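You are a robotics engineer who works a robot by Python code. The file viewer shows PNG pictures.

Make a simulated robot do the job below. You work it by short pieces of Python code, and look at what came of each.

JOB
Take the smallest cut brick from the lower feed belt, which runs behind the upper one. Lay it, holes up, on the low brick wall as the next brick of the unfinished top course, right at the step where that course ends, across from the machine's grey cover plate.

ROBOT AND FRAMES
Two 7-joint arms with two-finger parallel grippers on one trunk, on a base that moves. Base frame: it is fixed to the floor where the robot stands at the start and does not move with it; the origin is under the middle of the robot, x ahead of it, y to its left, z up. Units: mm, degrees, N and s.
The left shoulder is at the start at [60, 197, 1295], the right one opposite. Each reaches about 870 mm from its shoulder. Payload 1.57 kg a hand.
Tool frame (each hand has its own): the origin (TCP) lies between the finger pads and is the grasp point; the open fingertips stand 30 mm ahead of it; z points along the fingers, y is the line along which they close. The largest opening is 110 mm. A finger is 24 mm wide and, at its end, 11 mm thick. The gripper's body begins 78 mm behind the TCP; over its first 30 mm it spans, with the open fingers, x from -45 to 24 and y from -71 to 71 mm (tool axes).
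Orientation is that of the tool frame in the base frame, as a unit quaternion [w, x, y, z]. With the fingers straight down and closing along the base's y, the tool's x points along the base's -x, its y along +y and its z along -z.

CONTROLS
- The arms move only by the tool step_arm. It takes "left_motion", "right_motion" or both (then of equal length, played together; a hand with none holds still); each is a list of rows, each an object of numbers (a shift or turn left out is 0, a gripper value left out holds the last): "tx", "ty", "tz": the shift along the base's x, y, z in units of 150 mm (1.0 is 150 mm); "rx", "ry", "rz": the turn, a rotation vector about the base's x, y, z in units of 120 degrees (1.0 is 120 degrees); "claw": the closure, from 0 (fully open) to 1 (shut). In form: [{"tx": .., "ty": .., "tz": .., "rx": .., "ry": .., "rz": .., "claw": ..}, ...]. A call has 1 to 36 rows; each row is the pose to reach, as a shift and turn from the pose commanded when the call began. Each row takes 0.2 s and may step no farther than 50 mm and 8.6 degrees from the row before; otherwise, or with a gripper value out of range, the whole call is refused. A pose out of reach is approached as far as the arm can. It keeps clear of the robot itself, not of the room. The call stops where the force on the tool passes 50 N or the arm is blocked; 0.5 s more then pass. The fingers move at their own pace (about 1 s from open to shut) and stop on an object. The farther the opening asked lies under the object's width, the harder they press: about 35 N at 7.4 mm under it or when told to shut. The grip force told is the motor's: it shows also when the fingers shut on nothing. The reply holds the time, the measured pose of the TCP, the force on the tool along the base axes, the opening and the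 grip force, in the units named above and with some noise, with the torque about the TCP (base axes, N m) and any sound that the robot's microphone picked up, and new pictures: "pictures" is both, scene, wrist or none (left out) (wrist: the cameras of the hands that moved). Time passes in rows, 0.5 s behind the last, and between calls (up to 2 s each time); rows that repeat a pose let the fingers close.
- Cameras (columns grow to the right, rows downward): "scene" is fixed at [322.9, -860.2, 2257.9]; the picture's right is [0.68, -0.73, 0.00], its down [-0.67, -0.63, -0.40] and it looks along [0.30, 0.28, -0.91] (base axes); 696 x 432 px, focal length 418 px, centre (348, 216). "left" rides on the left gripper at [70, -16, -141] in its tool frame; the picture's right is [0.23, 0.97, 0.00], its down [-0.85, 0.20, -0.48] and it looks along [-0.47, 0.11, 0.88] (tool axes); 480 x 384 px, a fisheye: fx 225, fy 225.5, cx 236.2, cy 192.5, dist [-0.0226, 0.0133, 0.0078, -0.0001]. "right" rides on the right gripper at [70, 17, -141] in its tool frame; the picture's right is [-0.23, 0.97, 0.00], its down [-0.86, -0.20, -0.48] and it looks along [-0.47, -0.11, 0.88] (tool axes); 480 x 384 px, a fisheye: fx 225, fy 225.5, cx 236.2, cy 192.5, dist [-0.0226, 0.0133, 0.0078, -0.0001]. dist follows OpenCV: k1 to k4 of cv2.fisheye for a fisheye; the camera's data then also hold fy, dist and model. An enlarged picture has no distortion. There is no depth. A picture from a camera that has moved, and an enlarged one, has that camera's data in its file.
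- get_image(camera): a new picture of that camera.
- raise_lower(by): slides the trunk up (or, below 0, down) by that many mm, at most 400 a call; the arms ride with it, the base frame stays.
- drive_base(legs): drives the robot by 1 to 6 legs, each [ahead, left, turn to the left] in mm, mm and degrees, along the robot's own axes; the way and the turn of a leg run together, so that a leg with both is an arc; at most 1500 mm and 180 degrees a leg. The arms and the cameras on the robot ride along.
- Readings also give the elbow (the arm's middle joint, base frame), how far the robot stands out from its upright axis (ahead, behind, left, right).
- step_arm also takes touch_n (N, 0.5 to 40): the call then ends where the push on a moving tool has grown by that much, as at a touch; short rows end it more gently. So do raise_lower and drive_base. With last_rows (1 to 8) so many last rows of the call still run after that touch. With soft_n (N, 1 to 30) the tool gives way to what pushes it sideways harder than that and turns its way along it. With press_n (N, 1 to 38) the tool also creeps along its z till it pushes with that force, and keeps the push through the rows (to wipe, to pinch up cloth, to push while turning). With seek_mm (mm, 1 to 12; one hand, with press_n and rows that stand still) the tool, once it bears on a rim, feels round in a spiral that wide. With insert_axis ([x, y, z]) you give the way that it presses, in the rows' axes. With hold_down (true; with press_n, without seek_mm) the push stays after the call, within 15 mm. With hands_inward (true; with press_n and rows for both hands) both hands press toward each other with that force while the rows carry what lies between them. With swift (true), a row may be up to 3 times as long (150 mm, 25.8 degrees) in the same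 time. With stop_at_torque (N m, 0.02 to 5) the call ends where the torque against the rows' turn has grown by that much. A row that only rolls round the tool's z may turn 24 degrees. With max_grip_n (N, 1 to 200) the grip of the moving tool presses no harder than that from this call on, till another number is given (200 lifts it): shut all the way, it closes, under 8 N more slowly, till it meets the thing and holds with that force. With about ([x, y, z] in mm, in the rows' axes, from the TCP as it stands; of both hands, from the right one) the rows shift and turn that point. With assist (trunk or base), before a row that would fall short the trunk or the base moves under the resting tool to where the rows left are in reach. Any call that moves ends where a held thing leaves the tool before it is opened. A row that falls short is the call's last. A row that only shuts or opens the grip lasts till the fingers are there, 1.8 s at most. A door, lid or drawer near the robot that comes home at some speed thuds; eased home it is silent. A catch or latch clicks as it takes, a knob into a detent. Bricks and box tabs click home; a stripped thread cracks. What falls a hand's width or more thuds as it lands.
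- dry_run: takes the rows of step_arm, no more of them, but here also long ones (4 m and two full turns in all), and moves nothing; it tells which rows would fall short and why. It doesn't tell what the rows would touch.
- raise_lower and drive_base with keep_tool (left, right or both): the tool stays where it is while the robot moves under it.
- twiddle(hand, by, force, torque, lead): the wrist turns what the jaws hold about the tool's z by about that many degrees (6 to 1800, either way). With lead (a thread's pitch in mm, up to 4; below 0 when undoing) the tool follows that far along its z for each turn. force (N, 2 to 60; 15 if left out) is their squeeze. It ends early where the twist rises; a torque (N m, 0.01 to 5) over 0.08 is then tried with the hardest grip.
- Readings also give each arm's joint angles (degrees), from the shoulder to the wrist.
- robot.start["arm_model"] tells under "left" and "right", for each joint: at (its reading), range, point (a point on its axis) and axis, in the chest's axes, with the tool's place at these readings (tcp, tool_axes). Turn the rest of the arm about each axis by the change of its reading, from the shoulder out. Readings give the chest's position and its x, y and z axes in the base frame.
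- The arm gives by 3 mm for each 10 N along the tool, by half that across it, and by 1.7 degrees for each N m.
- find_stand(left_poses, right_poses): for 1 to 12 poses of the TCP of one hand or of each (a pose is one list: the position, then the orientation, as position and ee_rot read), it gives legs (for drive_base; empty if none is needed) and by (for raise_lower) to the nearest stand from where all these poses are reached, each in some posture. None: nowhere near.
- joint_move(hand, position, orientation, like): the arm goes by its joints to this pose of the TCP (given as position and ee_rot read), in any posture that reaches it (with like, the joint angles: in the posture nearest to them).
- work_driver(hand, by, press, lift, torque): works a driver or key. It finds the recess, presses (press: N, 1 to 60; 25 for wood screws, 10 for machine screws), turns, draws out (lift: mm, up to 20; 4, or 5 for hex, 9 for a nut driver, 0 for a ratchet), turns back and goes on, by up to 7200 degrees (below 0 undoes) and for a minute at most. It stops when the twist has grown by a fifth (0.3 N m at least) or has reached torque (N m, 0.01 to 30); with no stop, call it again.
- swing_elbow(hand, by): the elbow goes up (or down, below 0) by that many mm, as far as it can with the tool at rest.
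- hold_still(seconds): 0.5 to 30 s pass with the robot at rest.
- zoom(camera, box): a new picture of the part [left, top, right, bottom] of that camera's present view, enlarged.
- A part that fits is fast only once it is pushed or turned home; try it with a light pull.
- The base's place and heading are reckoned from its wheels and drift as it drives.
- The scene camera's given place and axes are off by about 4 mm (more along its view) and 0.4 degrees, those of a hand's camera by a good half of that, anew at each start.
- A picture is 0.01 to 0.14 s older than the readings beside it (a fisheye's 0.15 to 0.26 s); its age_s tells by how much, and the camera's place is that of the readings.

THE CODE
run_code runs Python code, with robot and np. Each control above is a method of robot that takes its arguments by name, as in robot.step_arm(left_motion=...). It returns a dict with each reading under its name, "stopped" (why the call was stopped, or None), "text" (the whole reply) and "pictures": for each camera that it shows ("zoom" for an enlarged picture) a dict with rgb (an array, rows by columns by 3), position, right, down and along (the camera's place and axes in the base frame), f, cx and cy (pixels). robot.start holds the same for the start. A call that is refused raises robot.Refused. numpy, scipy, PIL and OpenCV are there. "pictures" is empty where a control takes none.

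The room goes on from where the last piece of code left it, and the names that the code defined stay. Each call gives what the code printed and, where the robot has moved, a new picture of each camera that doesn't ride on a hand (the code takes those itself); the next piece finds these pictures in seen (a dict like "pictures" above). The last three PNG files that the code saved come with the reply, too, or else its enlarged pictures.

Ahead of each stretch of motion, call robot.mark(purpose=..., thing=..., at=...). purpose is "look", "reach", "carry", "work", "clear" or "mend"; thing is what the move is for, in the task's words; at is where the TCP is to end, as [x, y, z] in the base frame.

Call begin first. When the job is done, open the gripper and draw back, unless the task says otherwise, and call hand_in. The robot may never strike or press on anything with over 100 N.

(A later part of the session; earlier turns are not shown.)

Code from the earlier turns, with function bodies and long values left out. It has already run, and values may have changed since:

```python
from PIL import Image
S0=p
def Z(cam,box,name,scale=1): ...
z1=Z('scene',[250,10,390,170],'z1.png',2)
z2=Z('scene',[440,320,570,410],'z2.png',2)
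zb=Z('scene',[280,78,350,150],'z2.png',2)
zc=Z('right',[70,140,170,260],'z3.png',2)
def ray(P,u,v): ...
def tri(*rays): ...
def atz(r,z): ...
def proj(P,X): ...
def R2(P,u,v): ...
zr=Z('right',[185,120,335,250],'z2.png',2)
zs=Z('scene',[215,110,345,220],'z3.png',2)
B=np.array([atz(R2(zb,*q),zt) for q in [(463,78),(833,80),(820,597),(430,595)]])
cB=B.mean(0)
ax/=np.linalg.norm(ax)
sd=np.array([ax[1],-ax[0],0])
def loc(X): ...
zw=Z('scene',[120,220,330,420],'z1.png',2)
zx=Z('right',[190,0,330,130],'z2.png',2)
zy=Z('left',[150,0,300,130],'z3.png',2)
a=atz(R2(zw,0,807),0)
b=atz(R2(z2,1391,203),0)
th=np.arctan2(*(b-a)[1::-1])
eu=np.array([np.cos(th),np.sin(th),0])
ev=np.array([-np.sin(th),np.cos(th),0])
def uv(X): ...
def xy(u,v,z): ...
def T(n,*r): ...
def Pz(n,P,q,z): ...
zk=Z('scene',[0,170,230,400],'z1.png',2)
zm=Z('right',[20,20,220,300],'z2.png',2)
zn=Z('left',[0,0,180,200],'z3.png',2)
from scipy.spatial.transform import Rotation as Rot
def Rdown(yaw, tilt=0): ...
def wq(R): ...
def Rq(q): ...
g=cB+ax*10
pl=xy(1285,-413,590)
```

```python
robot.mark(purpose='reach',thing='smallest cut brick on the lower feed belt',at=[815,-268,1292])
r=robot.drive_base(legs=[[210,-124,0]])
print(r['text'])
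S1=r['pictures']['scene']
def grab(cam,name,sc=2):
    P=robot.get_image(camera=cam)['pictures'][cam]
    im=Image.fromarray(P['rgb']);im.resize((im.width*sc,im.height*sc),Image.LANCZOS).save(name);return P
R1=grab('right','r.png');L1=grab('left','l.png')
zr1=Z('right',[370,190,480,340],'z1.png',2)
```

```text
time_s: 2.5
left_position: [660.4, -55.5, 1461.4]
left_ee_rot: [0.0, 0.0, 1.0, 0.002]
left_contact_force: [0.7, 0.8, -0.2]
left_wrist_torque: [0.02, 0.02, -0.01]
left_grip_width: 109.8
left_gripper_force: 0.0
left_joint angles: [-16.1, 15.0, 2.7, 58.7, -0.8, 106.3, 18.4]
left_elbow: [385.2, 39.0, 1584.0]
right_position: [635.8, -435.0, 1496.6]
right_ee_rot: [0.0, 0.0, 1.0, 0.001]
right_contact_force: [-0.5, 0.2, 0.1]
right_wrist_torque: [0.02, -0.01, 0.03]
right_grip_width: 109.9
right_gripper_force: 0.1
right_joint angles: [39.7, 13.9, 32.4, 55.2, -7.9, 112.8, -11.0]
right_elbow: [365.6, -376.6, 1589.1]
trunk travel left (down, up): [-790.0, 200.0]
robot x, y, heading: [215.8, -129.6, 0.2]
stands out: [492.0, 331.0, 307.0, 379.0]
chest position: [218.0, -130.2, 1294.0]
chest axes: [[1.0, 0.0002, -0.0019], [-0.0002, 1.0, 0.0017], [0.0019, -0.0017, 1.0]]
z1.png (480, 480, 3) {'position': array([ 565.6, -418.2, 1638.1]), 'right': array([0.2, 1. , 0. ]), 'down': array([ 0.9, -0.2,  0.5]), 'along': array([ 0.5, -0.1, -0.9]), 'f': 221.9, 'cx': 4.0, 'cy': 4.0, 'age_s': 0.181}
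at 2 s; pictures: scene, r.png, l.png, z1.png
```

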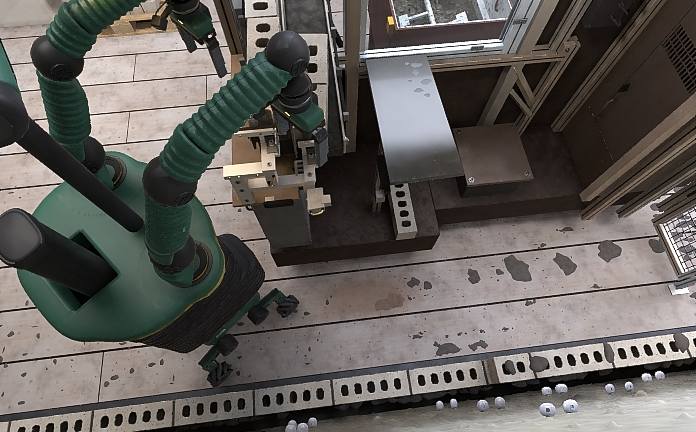

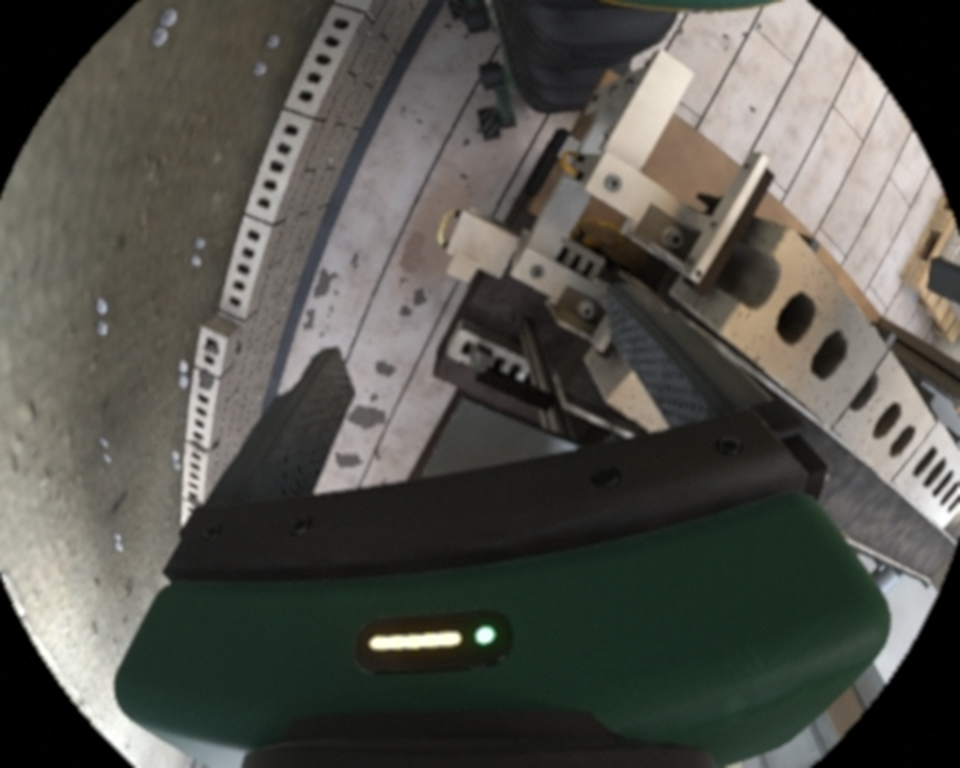

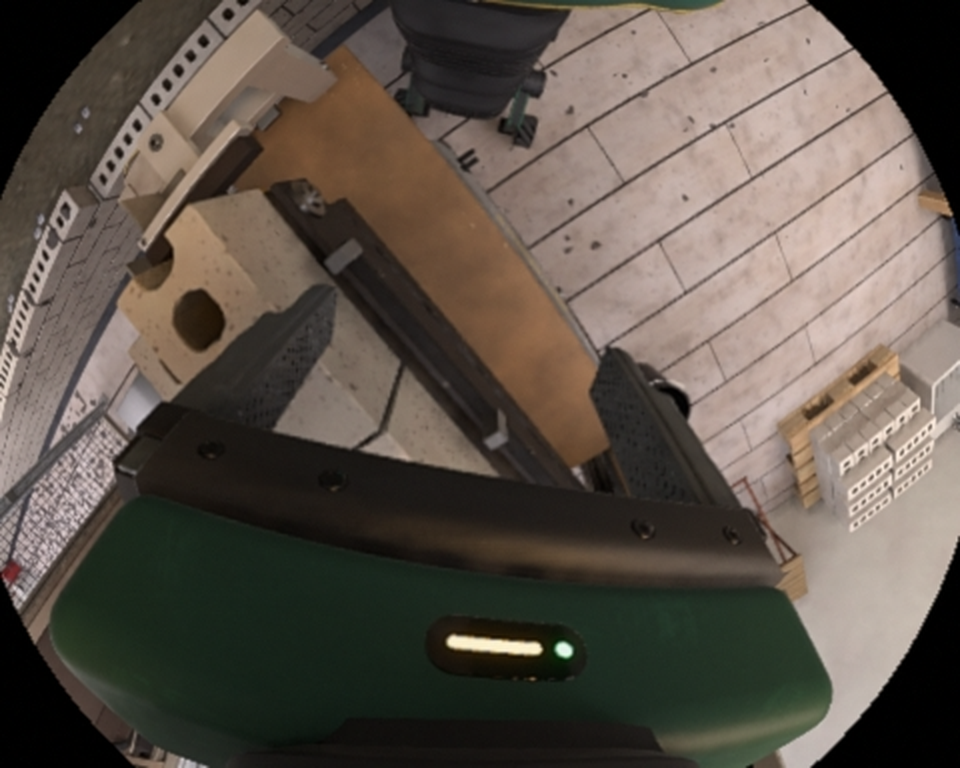

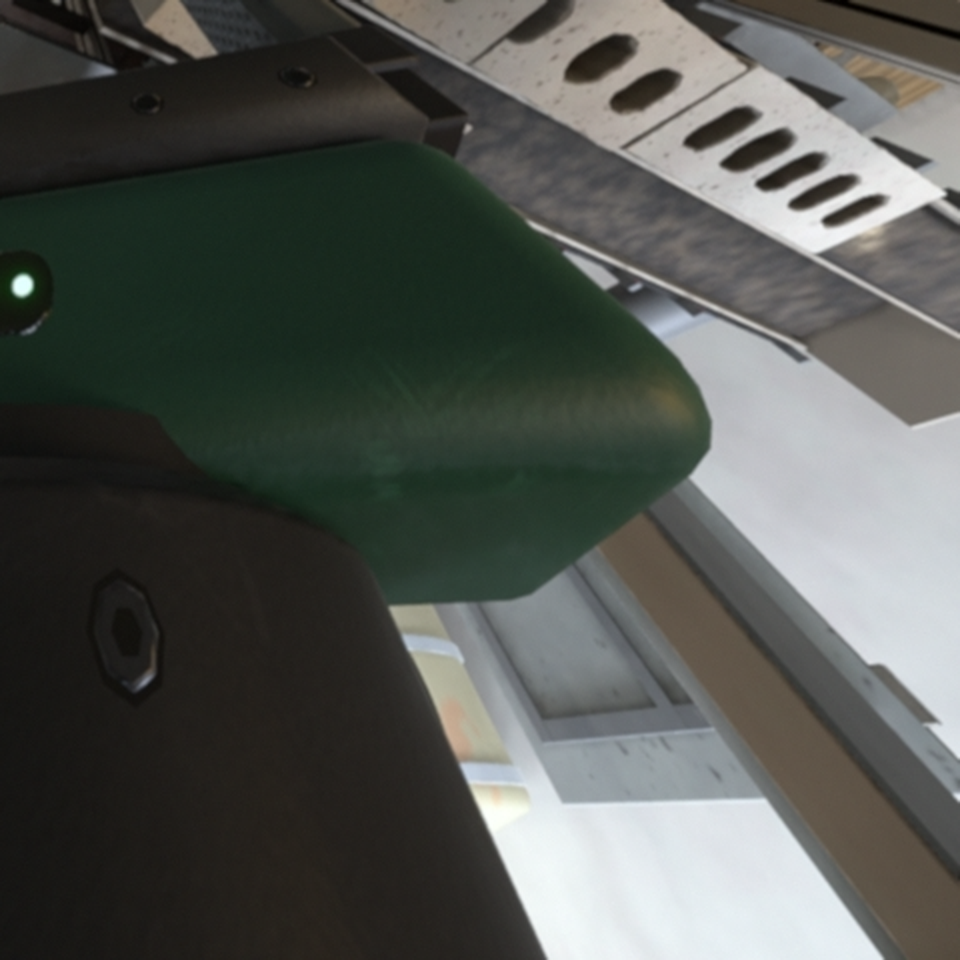

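```python
zr2=Z('right',[245,70,405,230],'z1.png',2)
from PIL import ImageDraw
def overlay(P,pts,name,sc=2,lines=()):
    im=Image.fromarray(P['rgb']);im=im.resize((im.width*sc,im.height*sc),Image.LANCZOS);d=ImageDraw.Draw(im)
    for X in pts:
        q=proj(P,X)*sc;d.ellipse([q[0]-3,q[1]-3,q[0]+3,q[1]+3],outline=(255,0,0))
    for a,b in lines:
        d.line([tuple(proj(P,np.array(a)+(np.array(b)-np.array(a))*t)*sc) for t in np.linspace(0,1,12)],fill=(0,255,255))
    im.save(name)
known=[[599.2,-312.6,1297.1],[679.8,-376.7,1217.6],[664.5,-274.7,1352.2],[630.7,-214.9,1383.7],[698,-275.1,1383.4]]
overlay(zr2,known+list(B),'z1.png',lines=[(xy(729,229,1310),xy(729,500,1310))])
state=r
def pose(h,s=None):
    s=s or state; return np.array(s[h+'_position'],float),Rq(s[h+'_ee_rot'])
def rows_from(p0,R0,P,Rs,claws=None):
    out=[]
    for i,(p,R) in enumerate(zip(P,Rs)):
        d=(np.array(p)-p0)/150; rv=(R*R0.inv()).as_rotvec(degrees=True)/120
        row=dict(tx=float(d[0]),ty=float(d[1]),tz=float(d[2]),rx=float(rv[0]),ry=float(rv[1]),rz=float(rv[2]))
        if claws is not None and claws[i] is not None: row['claw']=float(claws[i])
        out.append(row)
    return out
from math import comb
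def bez(ctrl,t):
    n=len(ctrl)-1; return sum(comb(n,i)*t**i*(1-t)**(n-i)*np.array(c,float) for i,c in enumerate(ctrl))
def ease(t): t=np.clip(t,0,1); return 0.35*t+0.65*(3*t*t-2*t**3)
def slerp(Ra,Rb,t): return Rot.from_rotvec((Rb*Ra.inv()).as_rotvec()*t)*Ra
def bl(x,y,z): return np.array([cB[0],cB[1],0])+sd*x+ax*y+[0,0,z]
p0,Ra=pose('right');Rg=Rdown(43.2,25)
tg=bl(10,50,1362);print(tg,uv(tg))
n=12
P=[bez([p0,bl(25,20,1490),tg+[0,0,70],tg],ease((i+1)/n)) for i in range(n)]
Rs=[slerp(Ra,Rg,ease((i+1)/9)) for i in range(n)]
rows=rows_from(p0,Ra,P,Rs)
print([loc(p) for p in P])
print(robot.dry_run(right_motion=rows)['text'])
```

```text
z1.png (480, 480, 3) {'position': array([ 565.6, -418.2, 1638.1]), 'right': array([0.2, 1. , 0. ]), 'down': array([ 0.9, -0.2,  0.5]), 'along': array([ 0.5, -0.1, -0.9]), 'f': 458.3, 'cx': -18.4, 'cy': 371.8, 'age_s': 0.181}
[ 849.9 -233.2 1362. ] [ 800.9  367.9 1362. ]
[array([  12.3, -212.2, 1495.5]), array([  14.3, -167.5, 1492.8]), array([  15.9, -118.1, 1487.6]), array([  16.8,  -70.6, 1479.3]), array([  16.7,  -29.7, 1467.7]), array([  15.7,    2. , 1453.1]), array([  14.2,   24.1, 1436.1]), array([  12.6,   37.9, 1418. ]), array([  11.3,   45.4, 1400.2]), array([  10.5,   48.7, 1383.9]), array([  10.1,   49.8, 1370.7]), array([  10.,   50., 1362.])]
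every row is in reach
at 2 s; pictures: scene, z1.png
```

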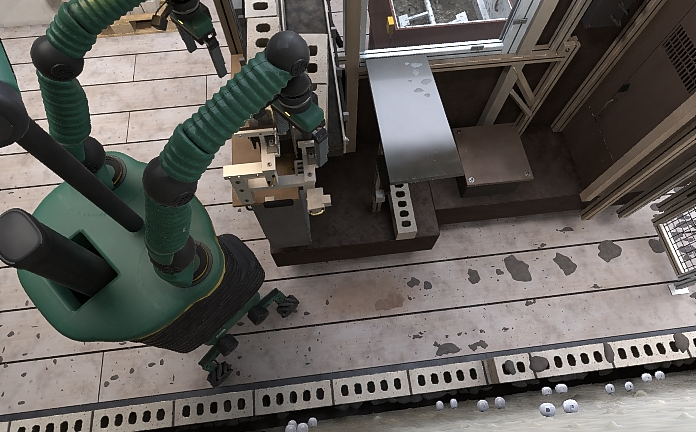

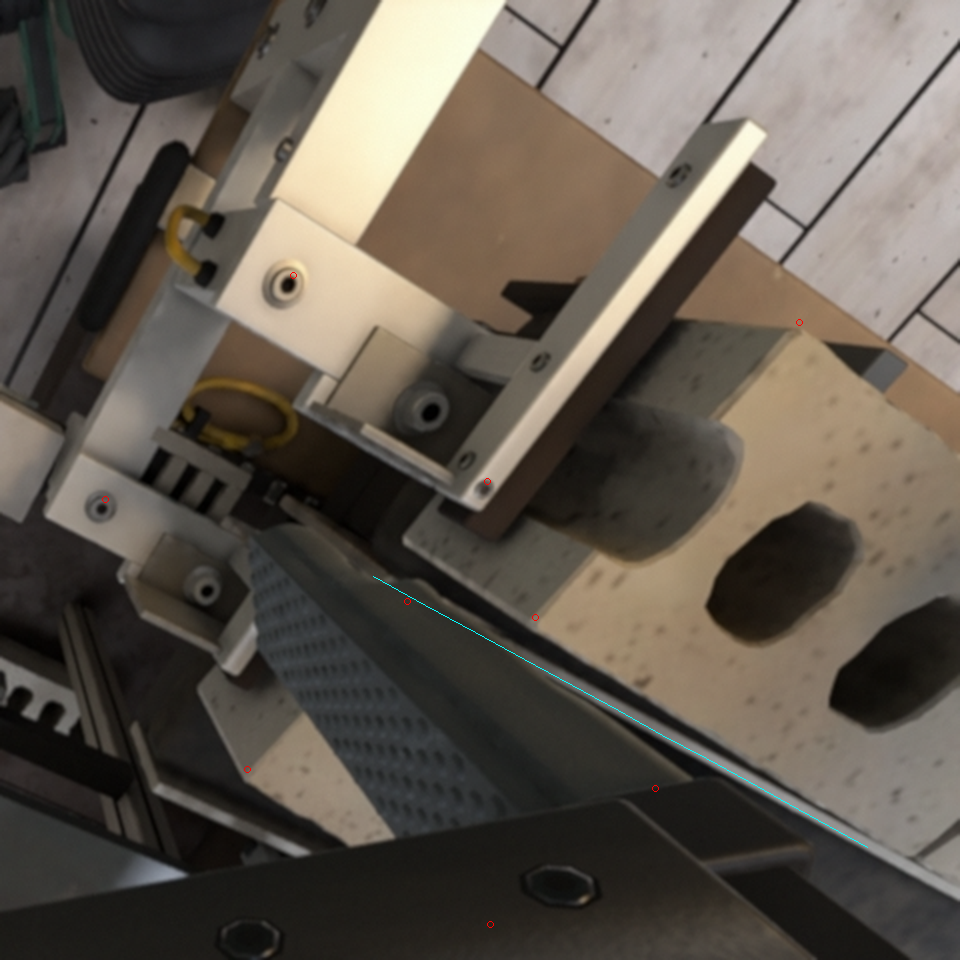

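```python
tg=bl(13,50,1362)
n=13
P=[bez([p0,bl(25,20,1490),tg+[0,0,70],tg],ease((i+1)/n)) for i in range(n)]
Rs=[slerp(Ra,Rg,ease((i+1)/9)) for i in range(n)]
state=robot.step_arm(right_motion=rows_from(p0,Ra,P,Rs))
print(state['text'])
R3=grab('right','r.png')
zr3=Z('right',[220,90,400,270],'z1.png',2)
```

```text
time_s: 6.1
left_position: [659.1, -53.6, 1461.1]
left_ee_rot: [0.0, 0.0, 1.0, 0.001]
left_contact_force: [0.2, -0.7, 0.0]
left_wrist_torque: [0.01, -0.03, 0.02]
left_grip_width: 109.8
left_gripper_force: 0.0
left_joint angles: [-16.1, 14.8, 2.7, 58.9, -0.8, 106.3, 18.4]
left_elbow: [382.7, 38.0, 1585.3]
right_position: [850.3, -232.8, 1362.7]
right_ee_rot: [0.201, -0.359, 0.908, 0.081]
right_contact_force: [-0.3, -0.7, 0.7]
right_wrist_torque: [-0.03, 0.01, -0.01]
right_grip_width: 109.9
right_gripper_force: 0.1
right_joint angles: [19.9, 35.5, 42.5, 57.9, -11.0, 71.8, -29.5]
right_elbow: [474.9, -371.4, 1531.2]
right joints allow a turn about the tool's z of: [210.0, -160.0]
trunk travel left (down, up): [-790.0, 200.0]
robot x, y, heading: [215.8, -129.3, 0.2]
stands out: [698.0, 331.0, 307.0, 314.0]
chest position: [217.9, -128.4, 1293.7]
chest axes: [[1.0, 0.0003, -0.0024], [-0.0003, 1.0, 0.0005], [0.0024, -0.0005, 1.0]]
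z1.png (480, 480, 3) {'position': array([ 749.7, -305.8, 1463.4]), 'right': array([-0.5,  0.9,  0.1]), 'down': array([0.6, 0.2, 0.8]), 'along': array([ 0.7,  0.5, -0.6]), 'f': 448.4, 'cx': 34.7, 'cy': 278.1, 'age_s': 0.17}
at 6 s; pictures: scene, r.png, z1.png
```

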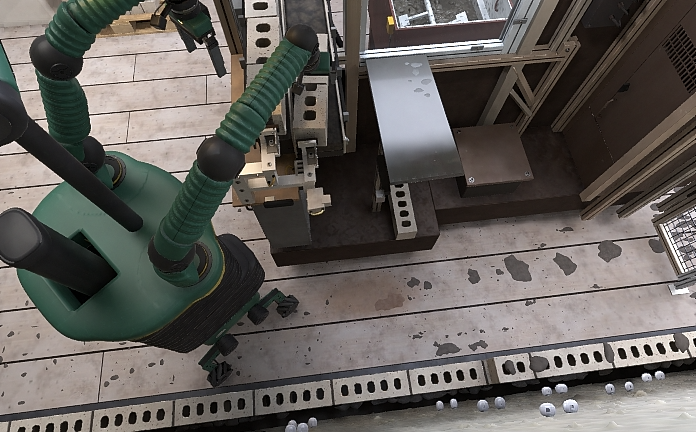

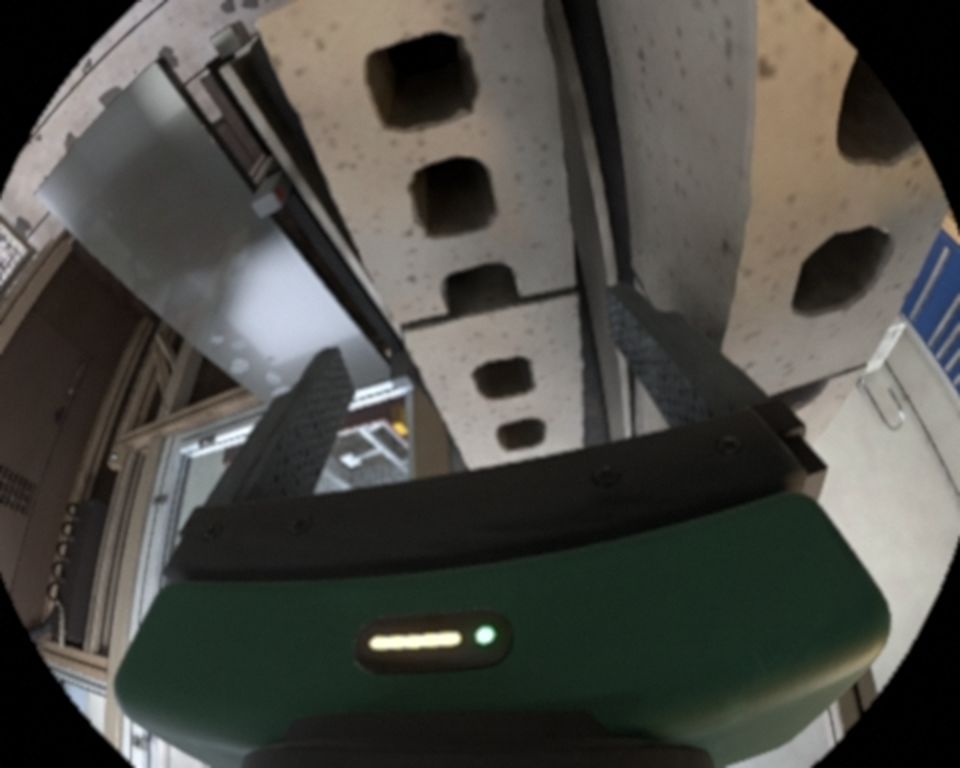

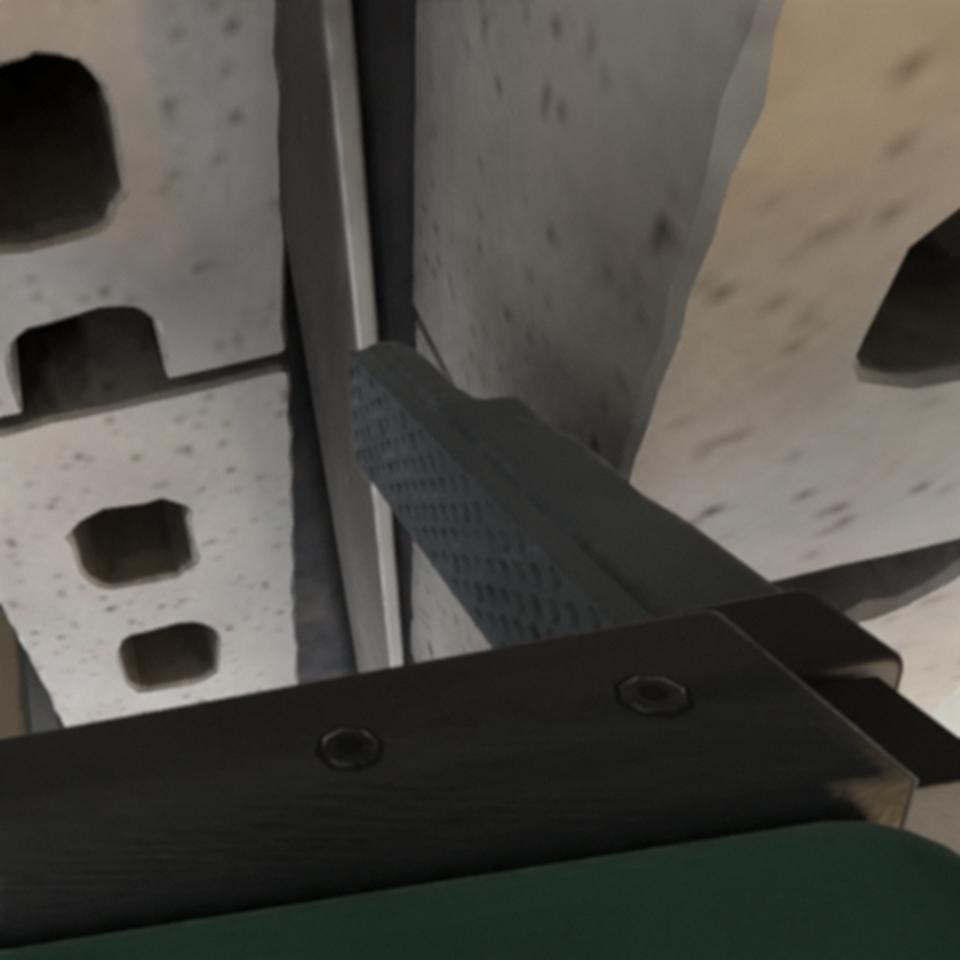

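```python
zr4=Z('right',[120,0,340,200],'z2.png',2)
p1,R1_=pose('right')
print('tcp',loc(p1),'rot err',(R1_*Rg.inv()).as_rotvec(degrees=True))
for z in (1300,1304,1308):
    c1=atz(R2(zr3,285,353),z);c2=atz(R2(R3,401,325),z)
    print(z,loc(c1),loc(c2),np.linalg.norm(c1-c2),[loc(atz(R2(zr3,*q),z)) for q in [(274,5),(279,170),(284,250),(289,400),(297,670)]])
for z in (1300,1305,1310,1315,1320):
    print('rail',z,[loc(atz(R2(zr3,*q),z)) for q in [(322,2),(356,340),(388,662),(351,2),(378,340),(404,662)]])
print('upper brick bottom',[loc(atz(R2(zr3,*q),1293)) for q in [(416,2),(414,300)]])
print('upper brick top',[loc(atz(R2(zr3,*q),1383.5)) for q in [(778,2),(632,478)]])
# finger corners in tool frame, on plane x=12
def toolplane(P,q,axis,val,p=p1,R=R1_):
    o,d=R2(P,*q);o=R.inv().apply(o-p);d=R.inv().apply(d);return o+d*(val-o[axis])/d[axis]
for q in [(352,354),(385,341),(412,346),(468,398),(517,400),(630,482),(770,583),(622,622),(480,478)]: print(q,toolplane(zr3,q,0,12))
fp=[p1+R1_.apply([sx*12,sy,30]) for sx in (1,-1) for sy in (55,66,-55,-66)]
overlay(zr3,fp+list(B),'z1.png',lines=[(p1+R1_.apply([sx*12,55,30]),p1+R1_.apply([sx*12,55,-50])) for sx in (1,-1)])
overlay(R3,fp+list(B),'r.png',lines=[(p1+R1_.apply([sx*12,sy,30]),p1+R1_.apply([sx*12,sy,-50])) for sx in (1,-1) for sy in (55,-55)])
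```

```text
z2.png (480, 480, 3) {'position': array([ 749.7, -305.8, 1463.4]), 'right': array([-0.5,  0.9,  0.1]), 'down': array([0.6, 0.2, 0.8]), 'along': array([ 0.7,  0.5, -0.6]), 'f': 319.2, 'cx': 256.9, 'cy': 446.3, 'age_s': 0.17}
tcp [   9.9   50.6 1362.7] rot err [ 0.1  0.1 -0. ]
1300 [ -43.    81.8 1300. ] [  48.   82. 1300.] 90.97326157988519 [array([ -42.3,    2.4, 1300. ]), array([ -42.5,   33.4, 1300. ]), array([ -43.2,   52.4, 1300. ]), array([ -43.8,   98. , 1300. ]), array([ -45.2,  245.1, 1300. ])]
1304 [ -42.1   78.  1304. ] [  46.6   78.2 1304. ] 88.74625395247067 [array([ -41.4,    0.6, 1304. ]), array([ -41.6,   30.8, 1304. ]), array([ -42.3,   49.3, 1304. ]), array([ -42.9,   93.9, 1304. ]), array([ -44.2,  237.3, 1304. ])]
1308 [ -41.2   74.3 1308. ] [  45.3   74.4 1308. ] 86.51924632505613 [array([ -40.5,   -1.3, 1308. ]), array([ -40.7,   28.2, 1308. ]), array([ -41.4,   46.3, 1308. ]), array([ -41.9,   89.7, 1308. ]), array([ -43.3,  229.5, 1308. ])]
rail 1300 [array([ -50.5,    4. , 1300. ]), array([ -60.1,   82.8, 1300. ]), array([ -80.4,  252.6, 1300. ]), array([ -55.5,    5.2, 1300. ]), array([ -65.4,   84.4, 1300. ]), array([ -86.8,  255.1, 1300. ])]
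rail 1305 [array([ -49.2,    1.6, 1305. ]), array([ -58.4,   78. , 1305. ]), array([ -78.2,  242.6, 1305. ]), array([ -54. ,    2.9, 1305. ]), array([ -63.6,   79.6, 1305. ]), array([ -84.3,  245. , 1305. ])]
rail 1310 [array([ -47.8,   -0.7, 1310. ]), array([ -56.7,   73.3, 1310. ]), array([ -75.9,  232.7, 1310. ]), array([ -52.5,    0.5, 1310. ]), array([ -61.7,   74.8, 1310. ]), array([ -81.8,  235. , 1310. ])]
rail 1315 [array([ -46.4,   -3.1, 1315. ]), array([ -55.1,   68.5, 1315. ]), array([ -73.6,  222.7, 1315. ]), array([ -51. ,   -1.9, 1315. ]), array([ -59.9,   70. , 1315. ]), array([ -79.3,  225. , 1315. ])]
rail 1320 [array([ -45. ,   -5.4, 1320. ]), array([ -53.4,   63.8, 1320. ]), array([ -71.3,  212.8, 1320. ]), array([ -49.4,   -4.3, 1320. ]), array([ -58.1,   65.2, 1320. ]), array([ -76.9,  215. , 1320. ])]
upper brick bottom [array([ -69.5,   11.6, 1293. ]), array([ -75.9,   80.8, 1293. ])]
upper brick top [array([ -67.8,  -25.1, 1383.5]), array([ -74.4,   42.5, 1383.5])]
(352, 354) [12.  56.1 19.8]
(385, 341) [12.  63.  22.9]
(412, 346) [12.  66.1 17. ]
(468, 398) [ 12.   65.1 -11.4]
(517, 400) [ 12.   70.5 -15.9]
(630, 482) [ 12.   70.8 -45.9]
(770, 583) [ 12.   71.  -69.7]
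(622, 622) [ 12.   56.6 -71.4]
(480, 478) [ 12.   56.7 -37.4]
at 6 s; pictures: z2.png, z1.png, r.png
```

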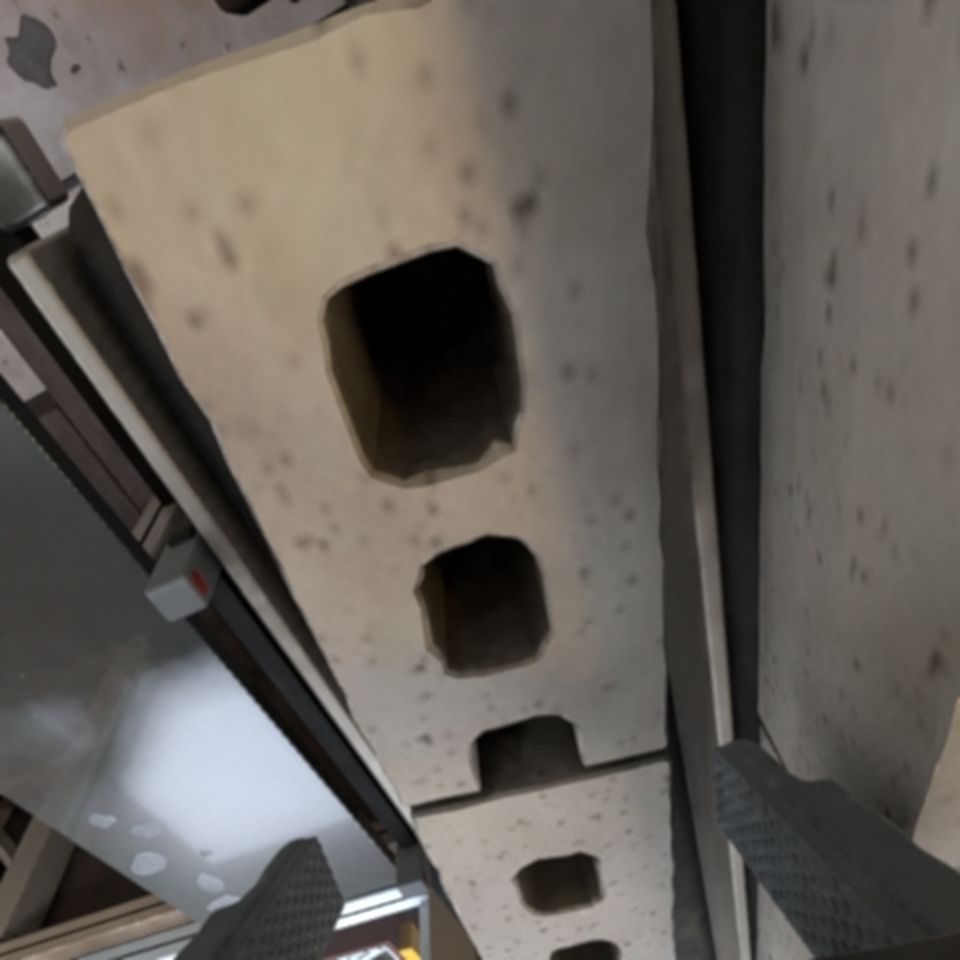

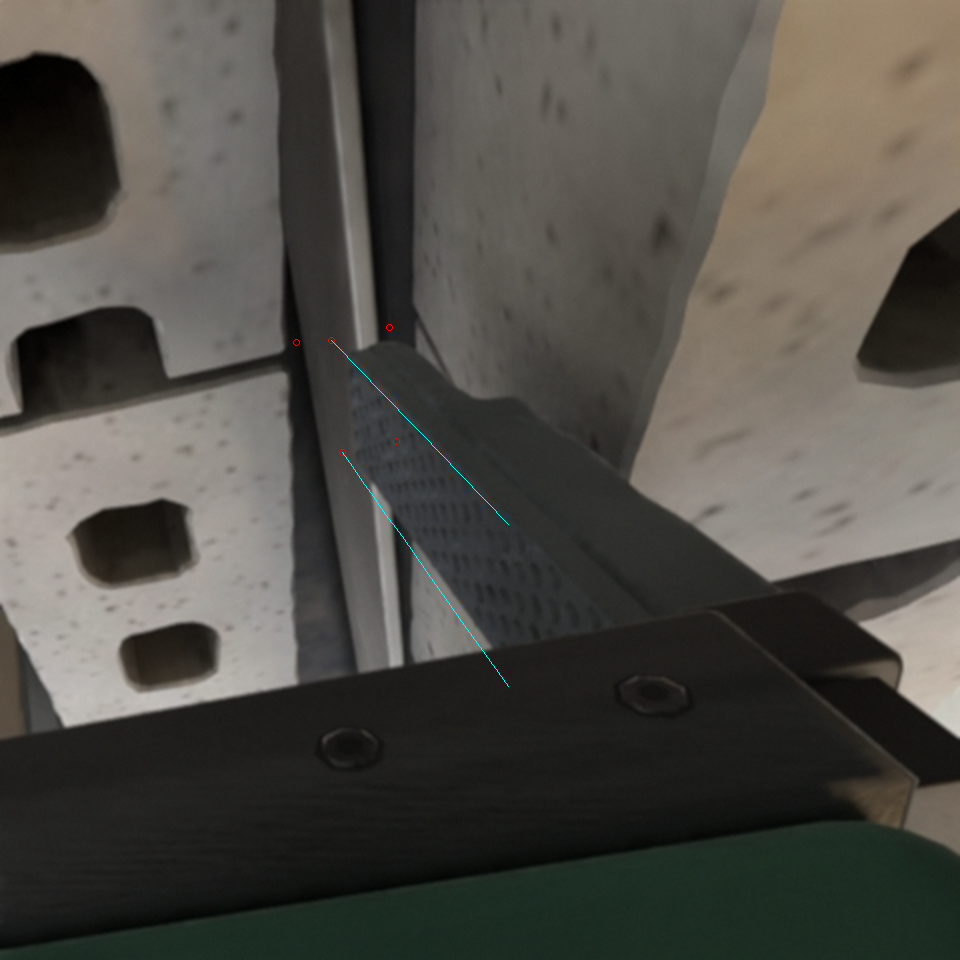

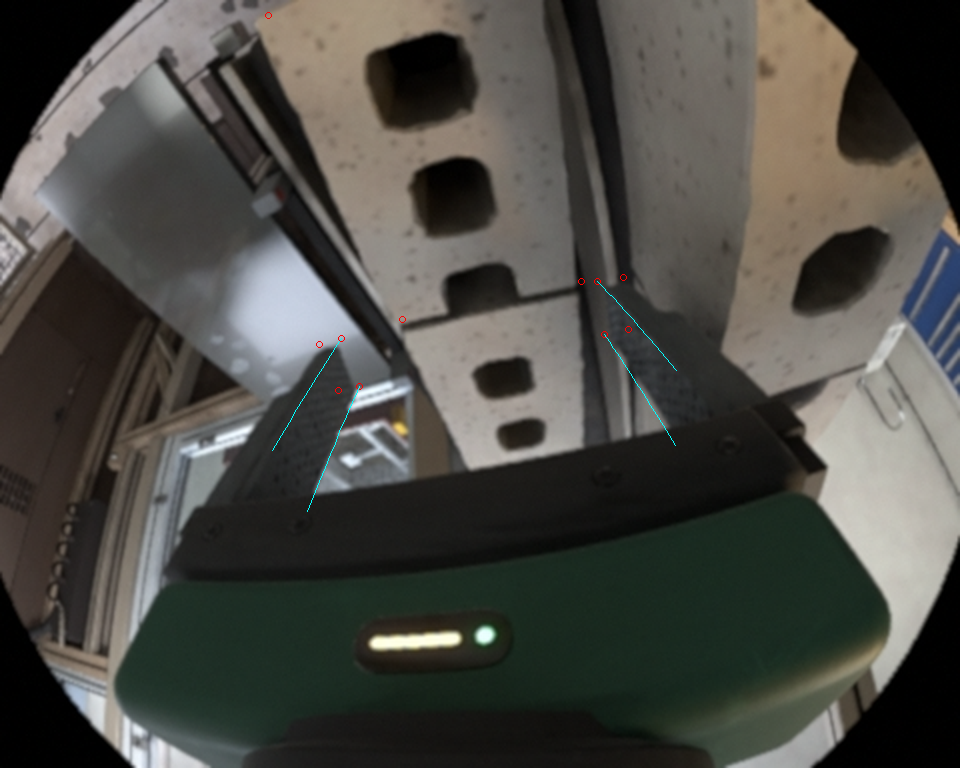

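```python
p0,Ra=pose('right')
tg=bl(10.3,53,1292)
n=5
P=[p0+(tg-p0)*(i+1)/n for i in range(n)]
state=robot.step_arm(right_motion=rows_from(p0,Ra,P,[Rg]*n),touch_n=8)
def rep(s,h='right'):
    p,R=pose(h,s)
    print('stopped',s['stopped'],'p',p,'loc',loc(p),'uv',uv(p),'F',s[h+'_contact_force'],'T',s[h+'_wrist_torque'],'w',s[h+'_grip_width'],'gf',s[h+'_gripper_force'],'q',s[h+'_joint angles'])
    for l in s['text'].split('\n'):
        if 'sound' in l or 'heard' in l: print(l)
rep(state)
R4=grab('right','r.png')
zr5=Z('right',[220,90,400,270],'z1.png',2)
```

```text
stopped None p [ 853.1 -231.  1293.2] loc [  10.5   53.9 1293.2] uv [ 801.9  371.7 1293.2] F [1.4, -1.5, 0.6] T [0.08, 0.11, 0.02] w 110.0 gf 0.0 q [23.4, 36.7, 44.1, 70.9, -13.0, 59.2, -29.0]
z1.png (480, 480, 3) {'position': array([ 750.1, -303.5, 1390.6]), 'right': array([-0.5,  0.9,  0.1]), 'down': array([0.6, 0.2, 0.8]), 'along': array([ 0.7,  0.5, -0.6]), 'f': 448.4, 'cx': 34.7, 'cy': 278.1, 'age_s': 0.167}
at 9 s; pictures: scene, r.png, z1.png
```

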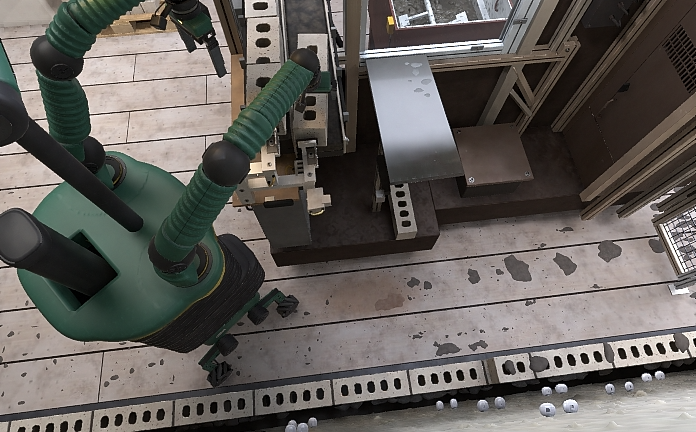

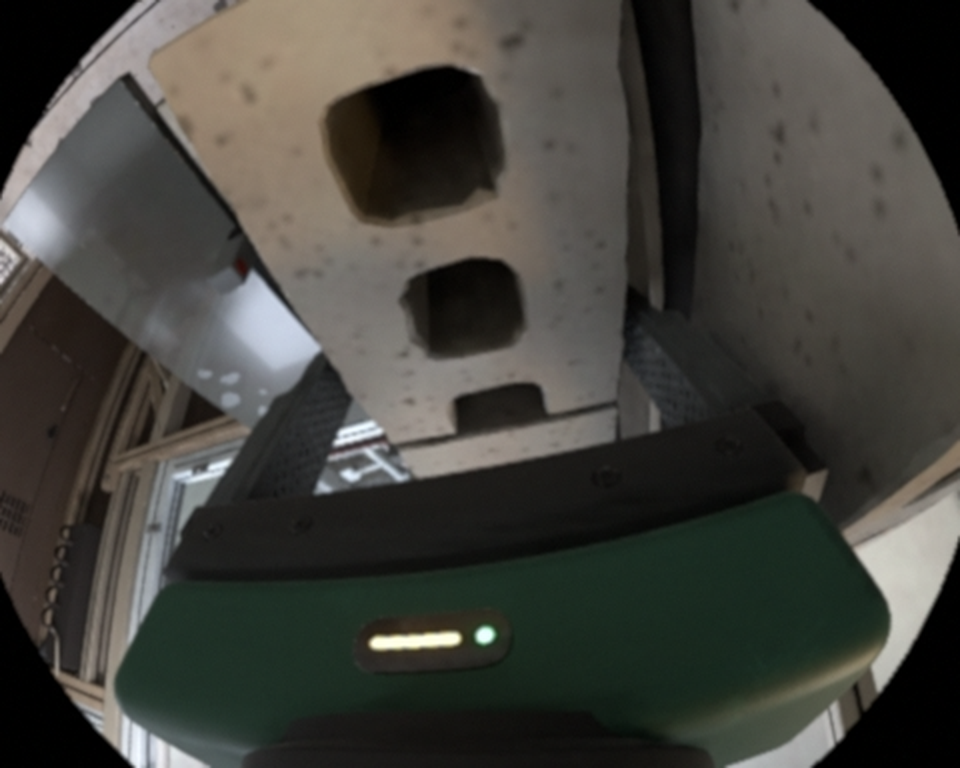

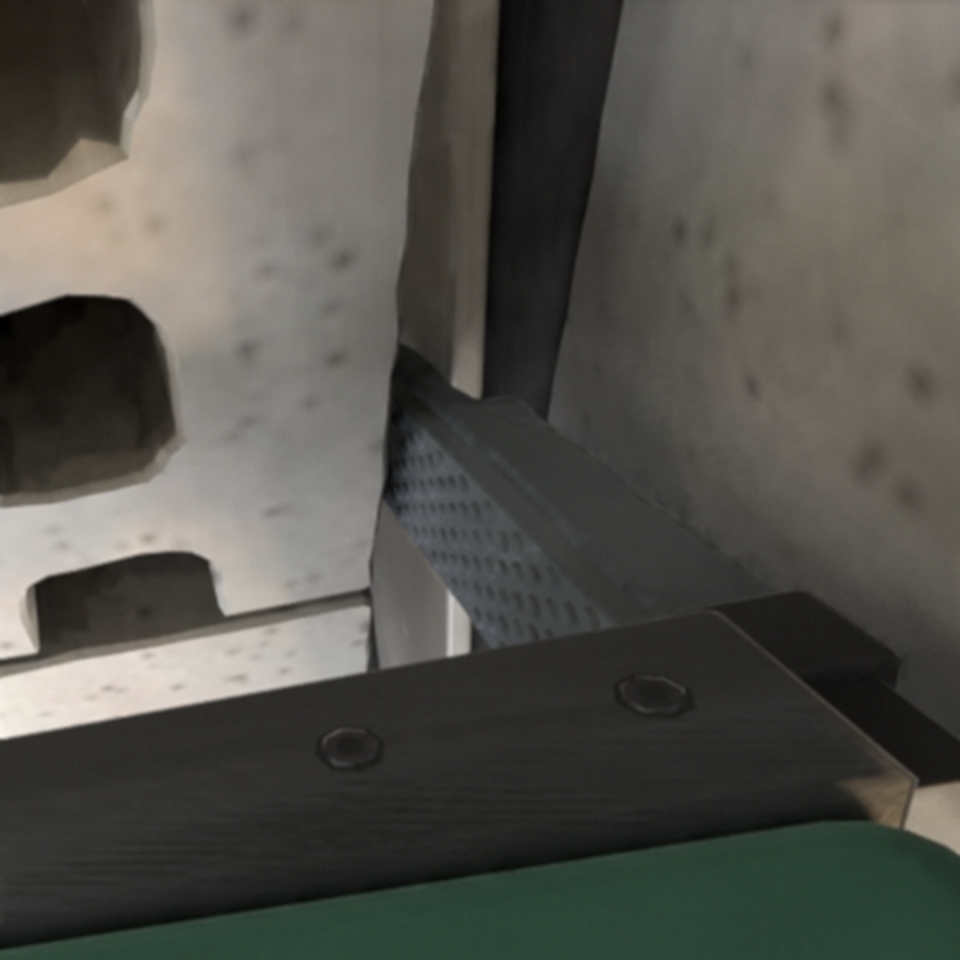

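```python
p0,Ra=pose('right');print((Ra*Rg.inv()).as_rotvec(degrees=True))
tg=bl(19.5,2,1292)
n=6
P=[bez([p0,bl(15.5,38,1292.5),tg],(i+1)/n) for i in range(n)]
state=robot.step_arm(right_motion=rows_from(p0,Rg,P,[Rg]*n),touch_n=30)
rep(state);print((pose('right')[1]*Rg.inv()).as_rotvec(degrees=True))
R5=grab('right','r.png')
zs5=Z('scene',[250,10,390,170],'z1.png',2)
```

```text
[ 0.2 -0.  -0. ]
stopped None p [ 821.9 -269.4 1289.8] loc [  17.2    4.8 1289.8] uv [ 802.7  322.2 1289.8] F [3.4, 5.4, -2.3] T [0.05, -0.06, -0.28] w 110.1 gf 0.0 q [34.2, 30.3, 47.0, 82.3, -7.8, 55.1, -35.0]
[ 0.  -0.4 -0.3]
z1.png (432, 696, 3) {'position': array([ 322.9, -860.2, 2257.9]), 'right': array([ 0.7, -0.7,  0. ]), 'down': array([-0.7, -0.6, -0.4]), 'along': array([ 0.3,  0.3, -0.9]), 'f': 1128.1, 'cx': 423.6, 'cy': 556.2, 'age_s': 0.023}
at 12 s; pictures: scene, r.png, z1.png
```

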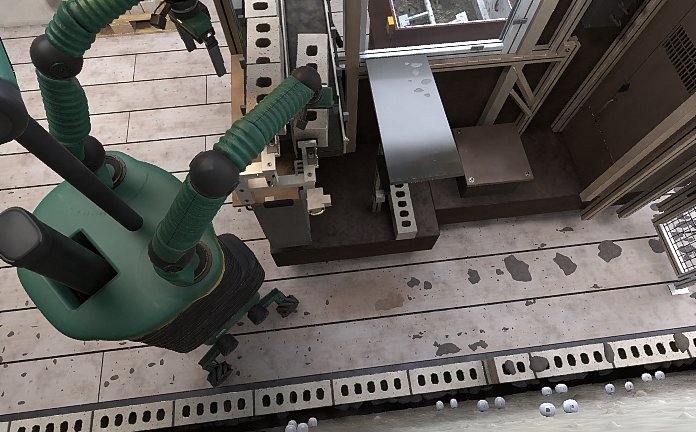

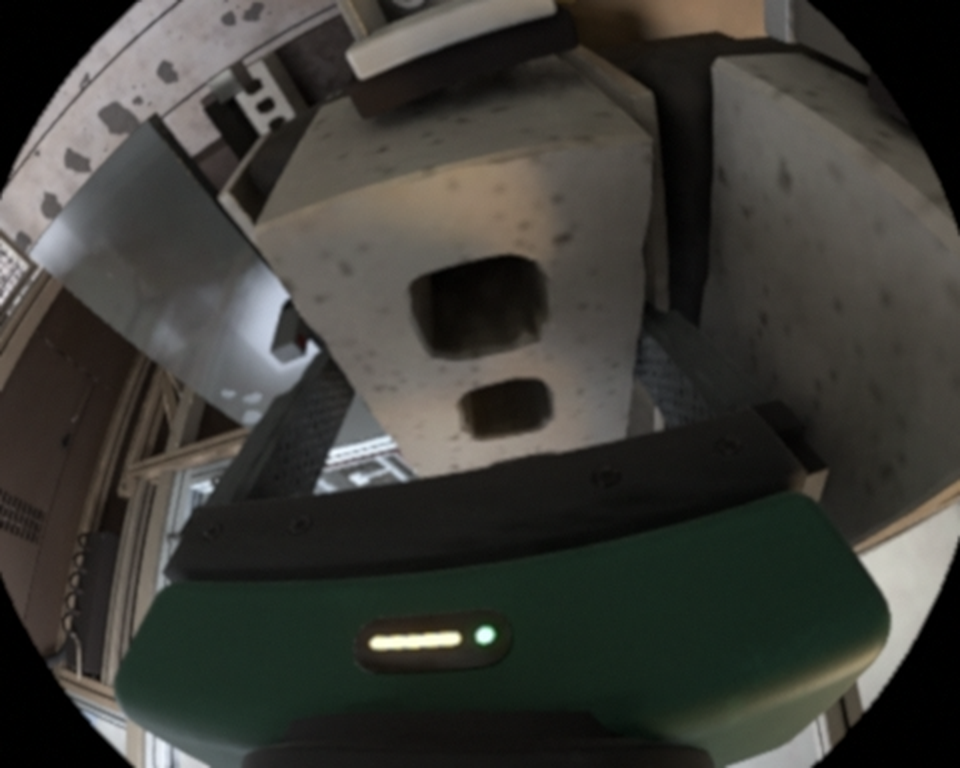

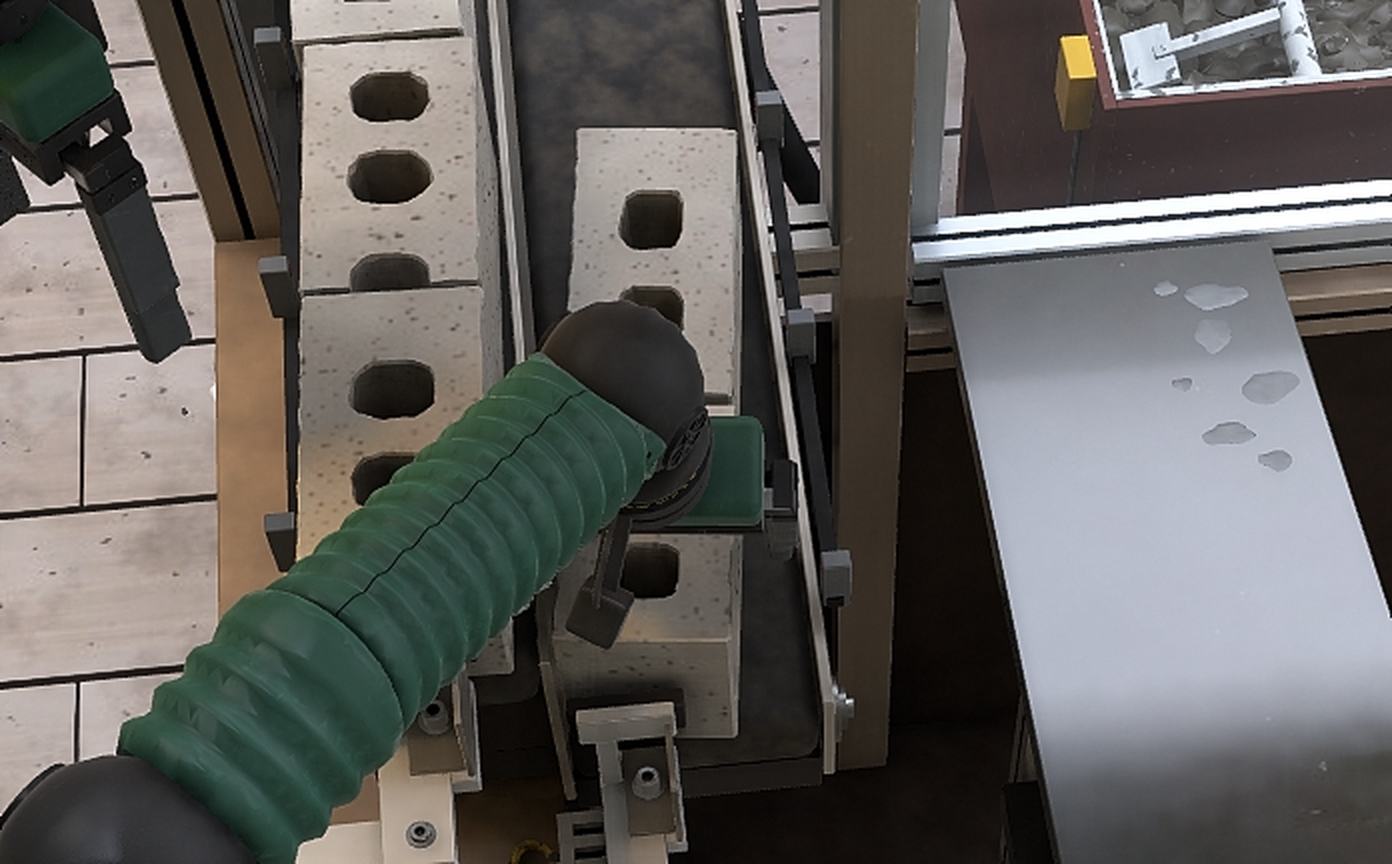

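```python
d=-sd*3/150
state=robot.step_arm(right_motion=[dict(claw=1.0),dict(tx=d[0],ty=d[1],claw=1.0)])
rep(state)
R6=grab('right','r0.png')
print(state['right_grip_width'])
if 84<state['right_grip_width']<93:
    robot.mark(purpose='carry',thing='smallest cut brick',at=[718,-1142,592])
    p0,Ra=pose('right')
    P=[p0+[0,0,z]+ax*y for z,y in [(8,0.7),(20,1.5),(35,2)]]
    state=robot.step_arm(right_motion=rows_from(p0,Rg,P,[Rg]*3))
    rep(state)
    R7=grab('right','r.png')
```

```text
stopped None p [ 816.4 -266.6 1289.7] loc [  11.4    2.7 1289.7] uv [ 796.7  320.8 1289.7] F [-3.5, 4.6, 0.8] T [-0.56, -0.09, 0.0] w 92.0 gf 34.8 q [33.7, 30.3, 47.0, 82.1, -8.0, 55.9, -34.9]
92.0
stopped None p [ 819.6 -269.9 1326.8] loc [  16.     2.8 1326.8] uv [ 801.2  320.3 1326.8] F [-0.5, 0.2, -21.9] T [0.09, -0.09, -0.04] w 92.0 gf 35.1 q [33.3, 28.6, 47.4, 76.9, -6.8, 62.0, -34.6]
at 15 s; pictures: scene, r0.png, r.png
```

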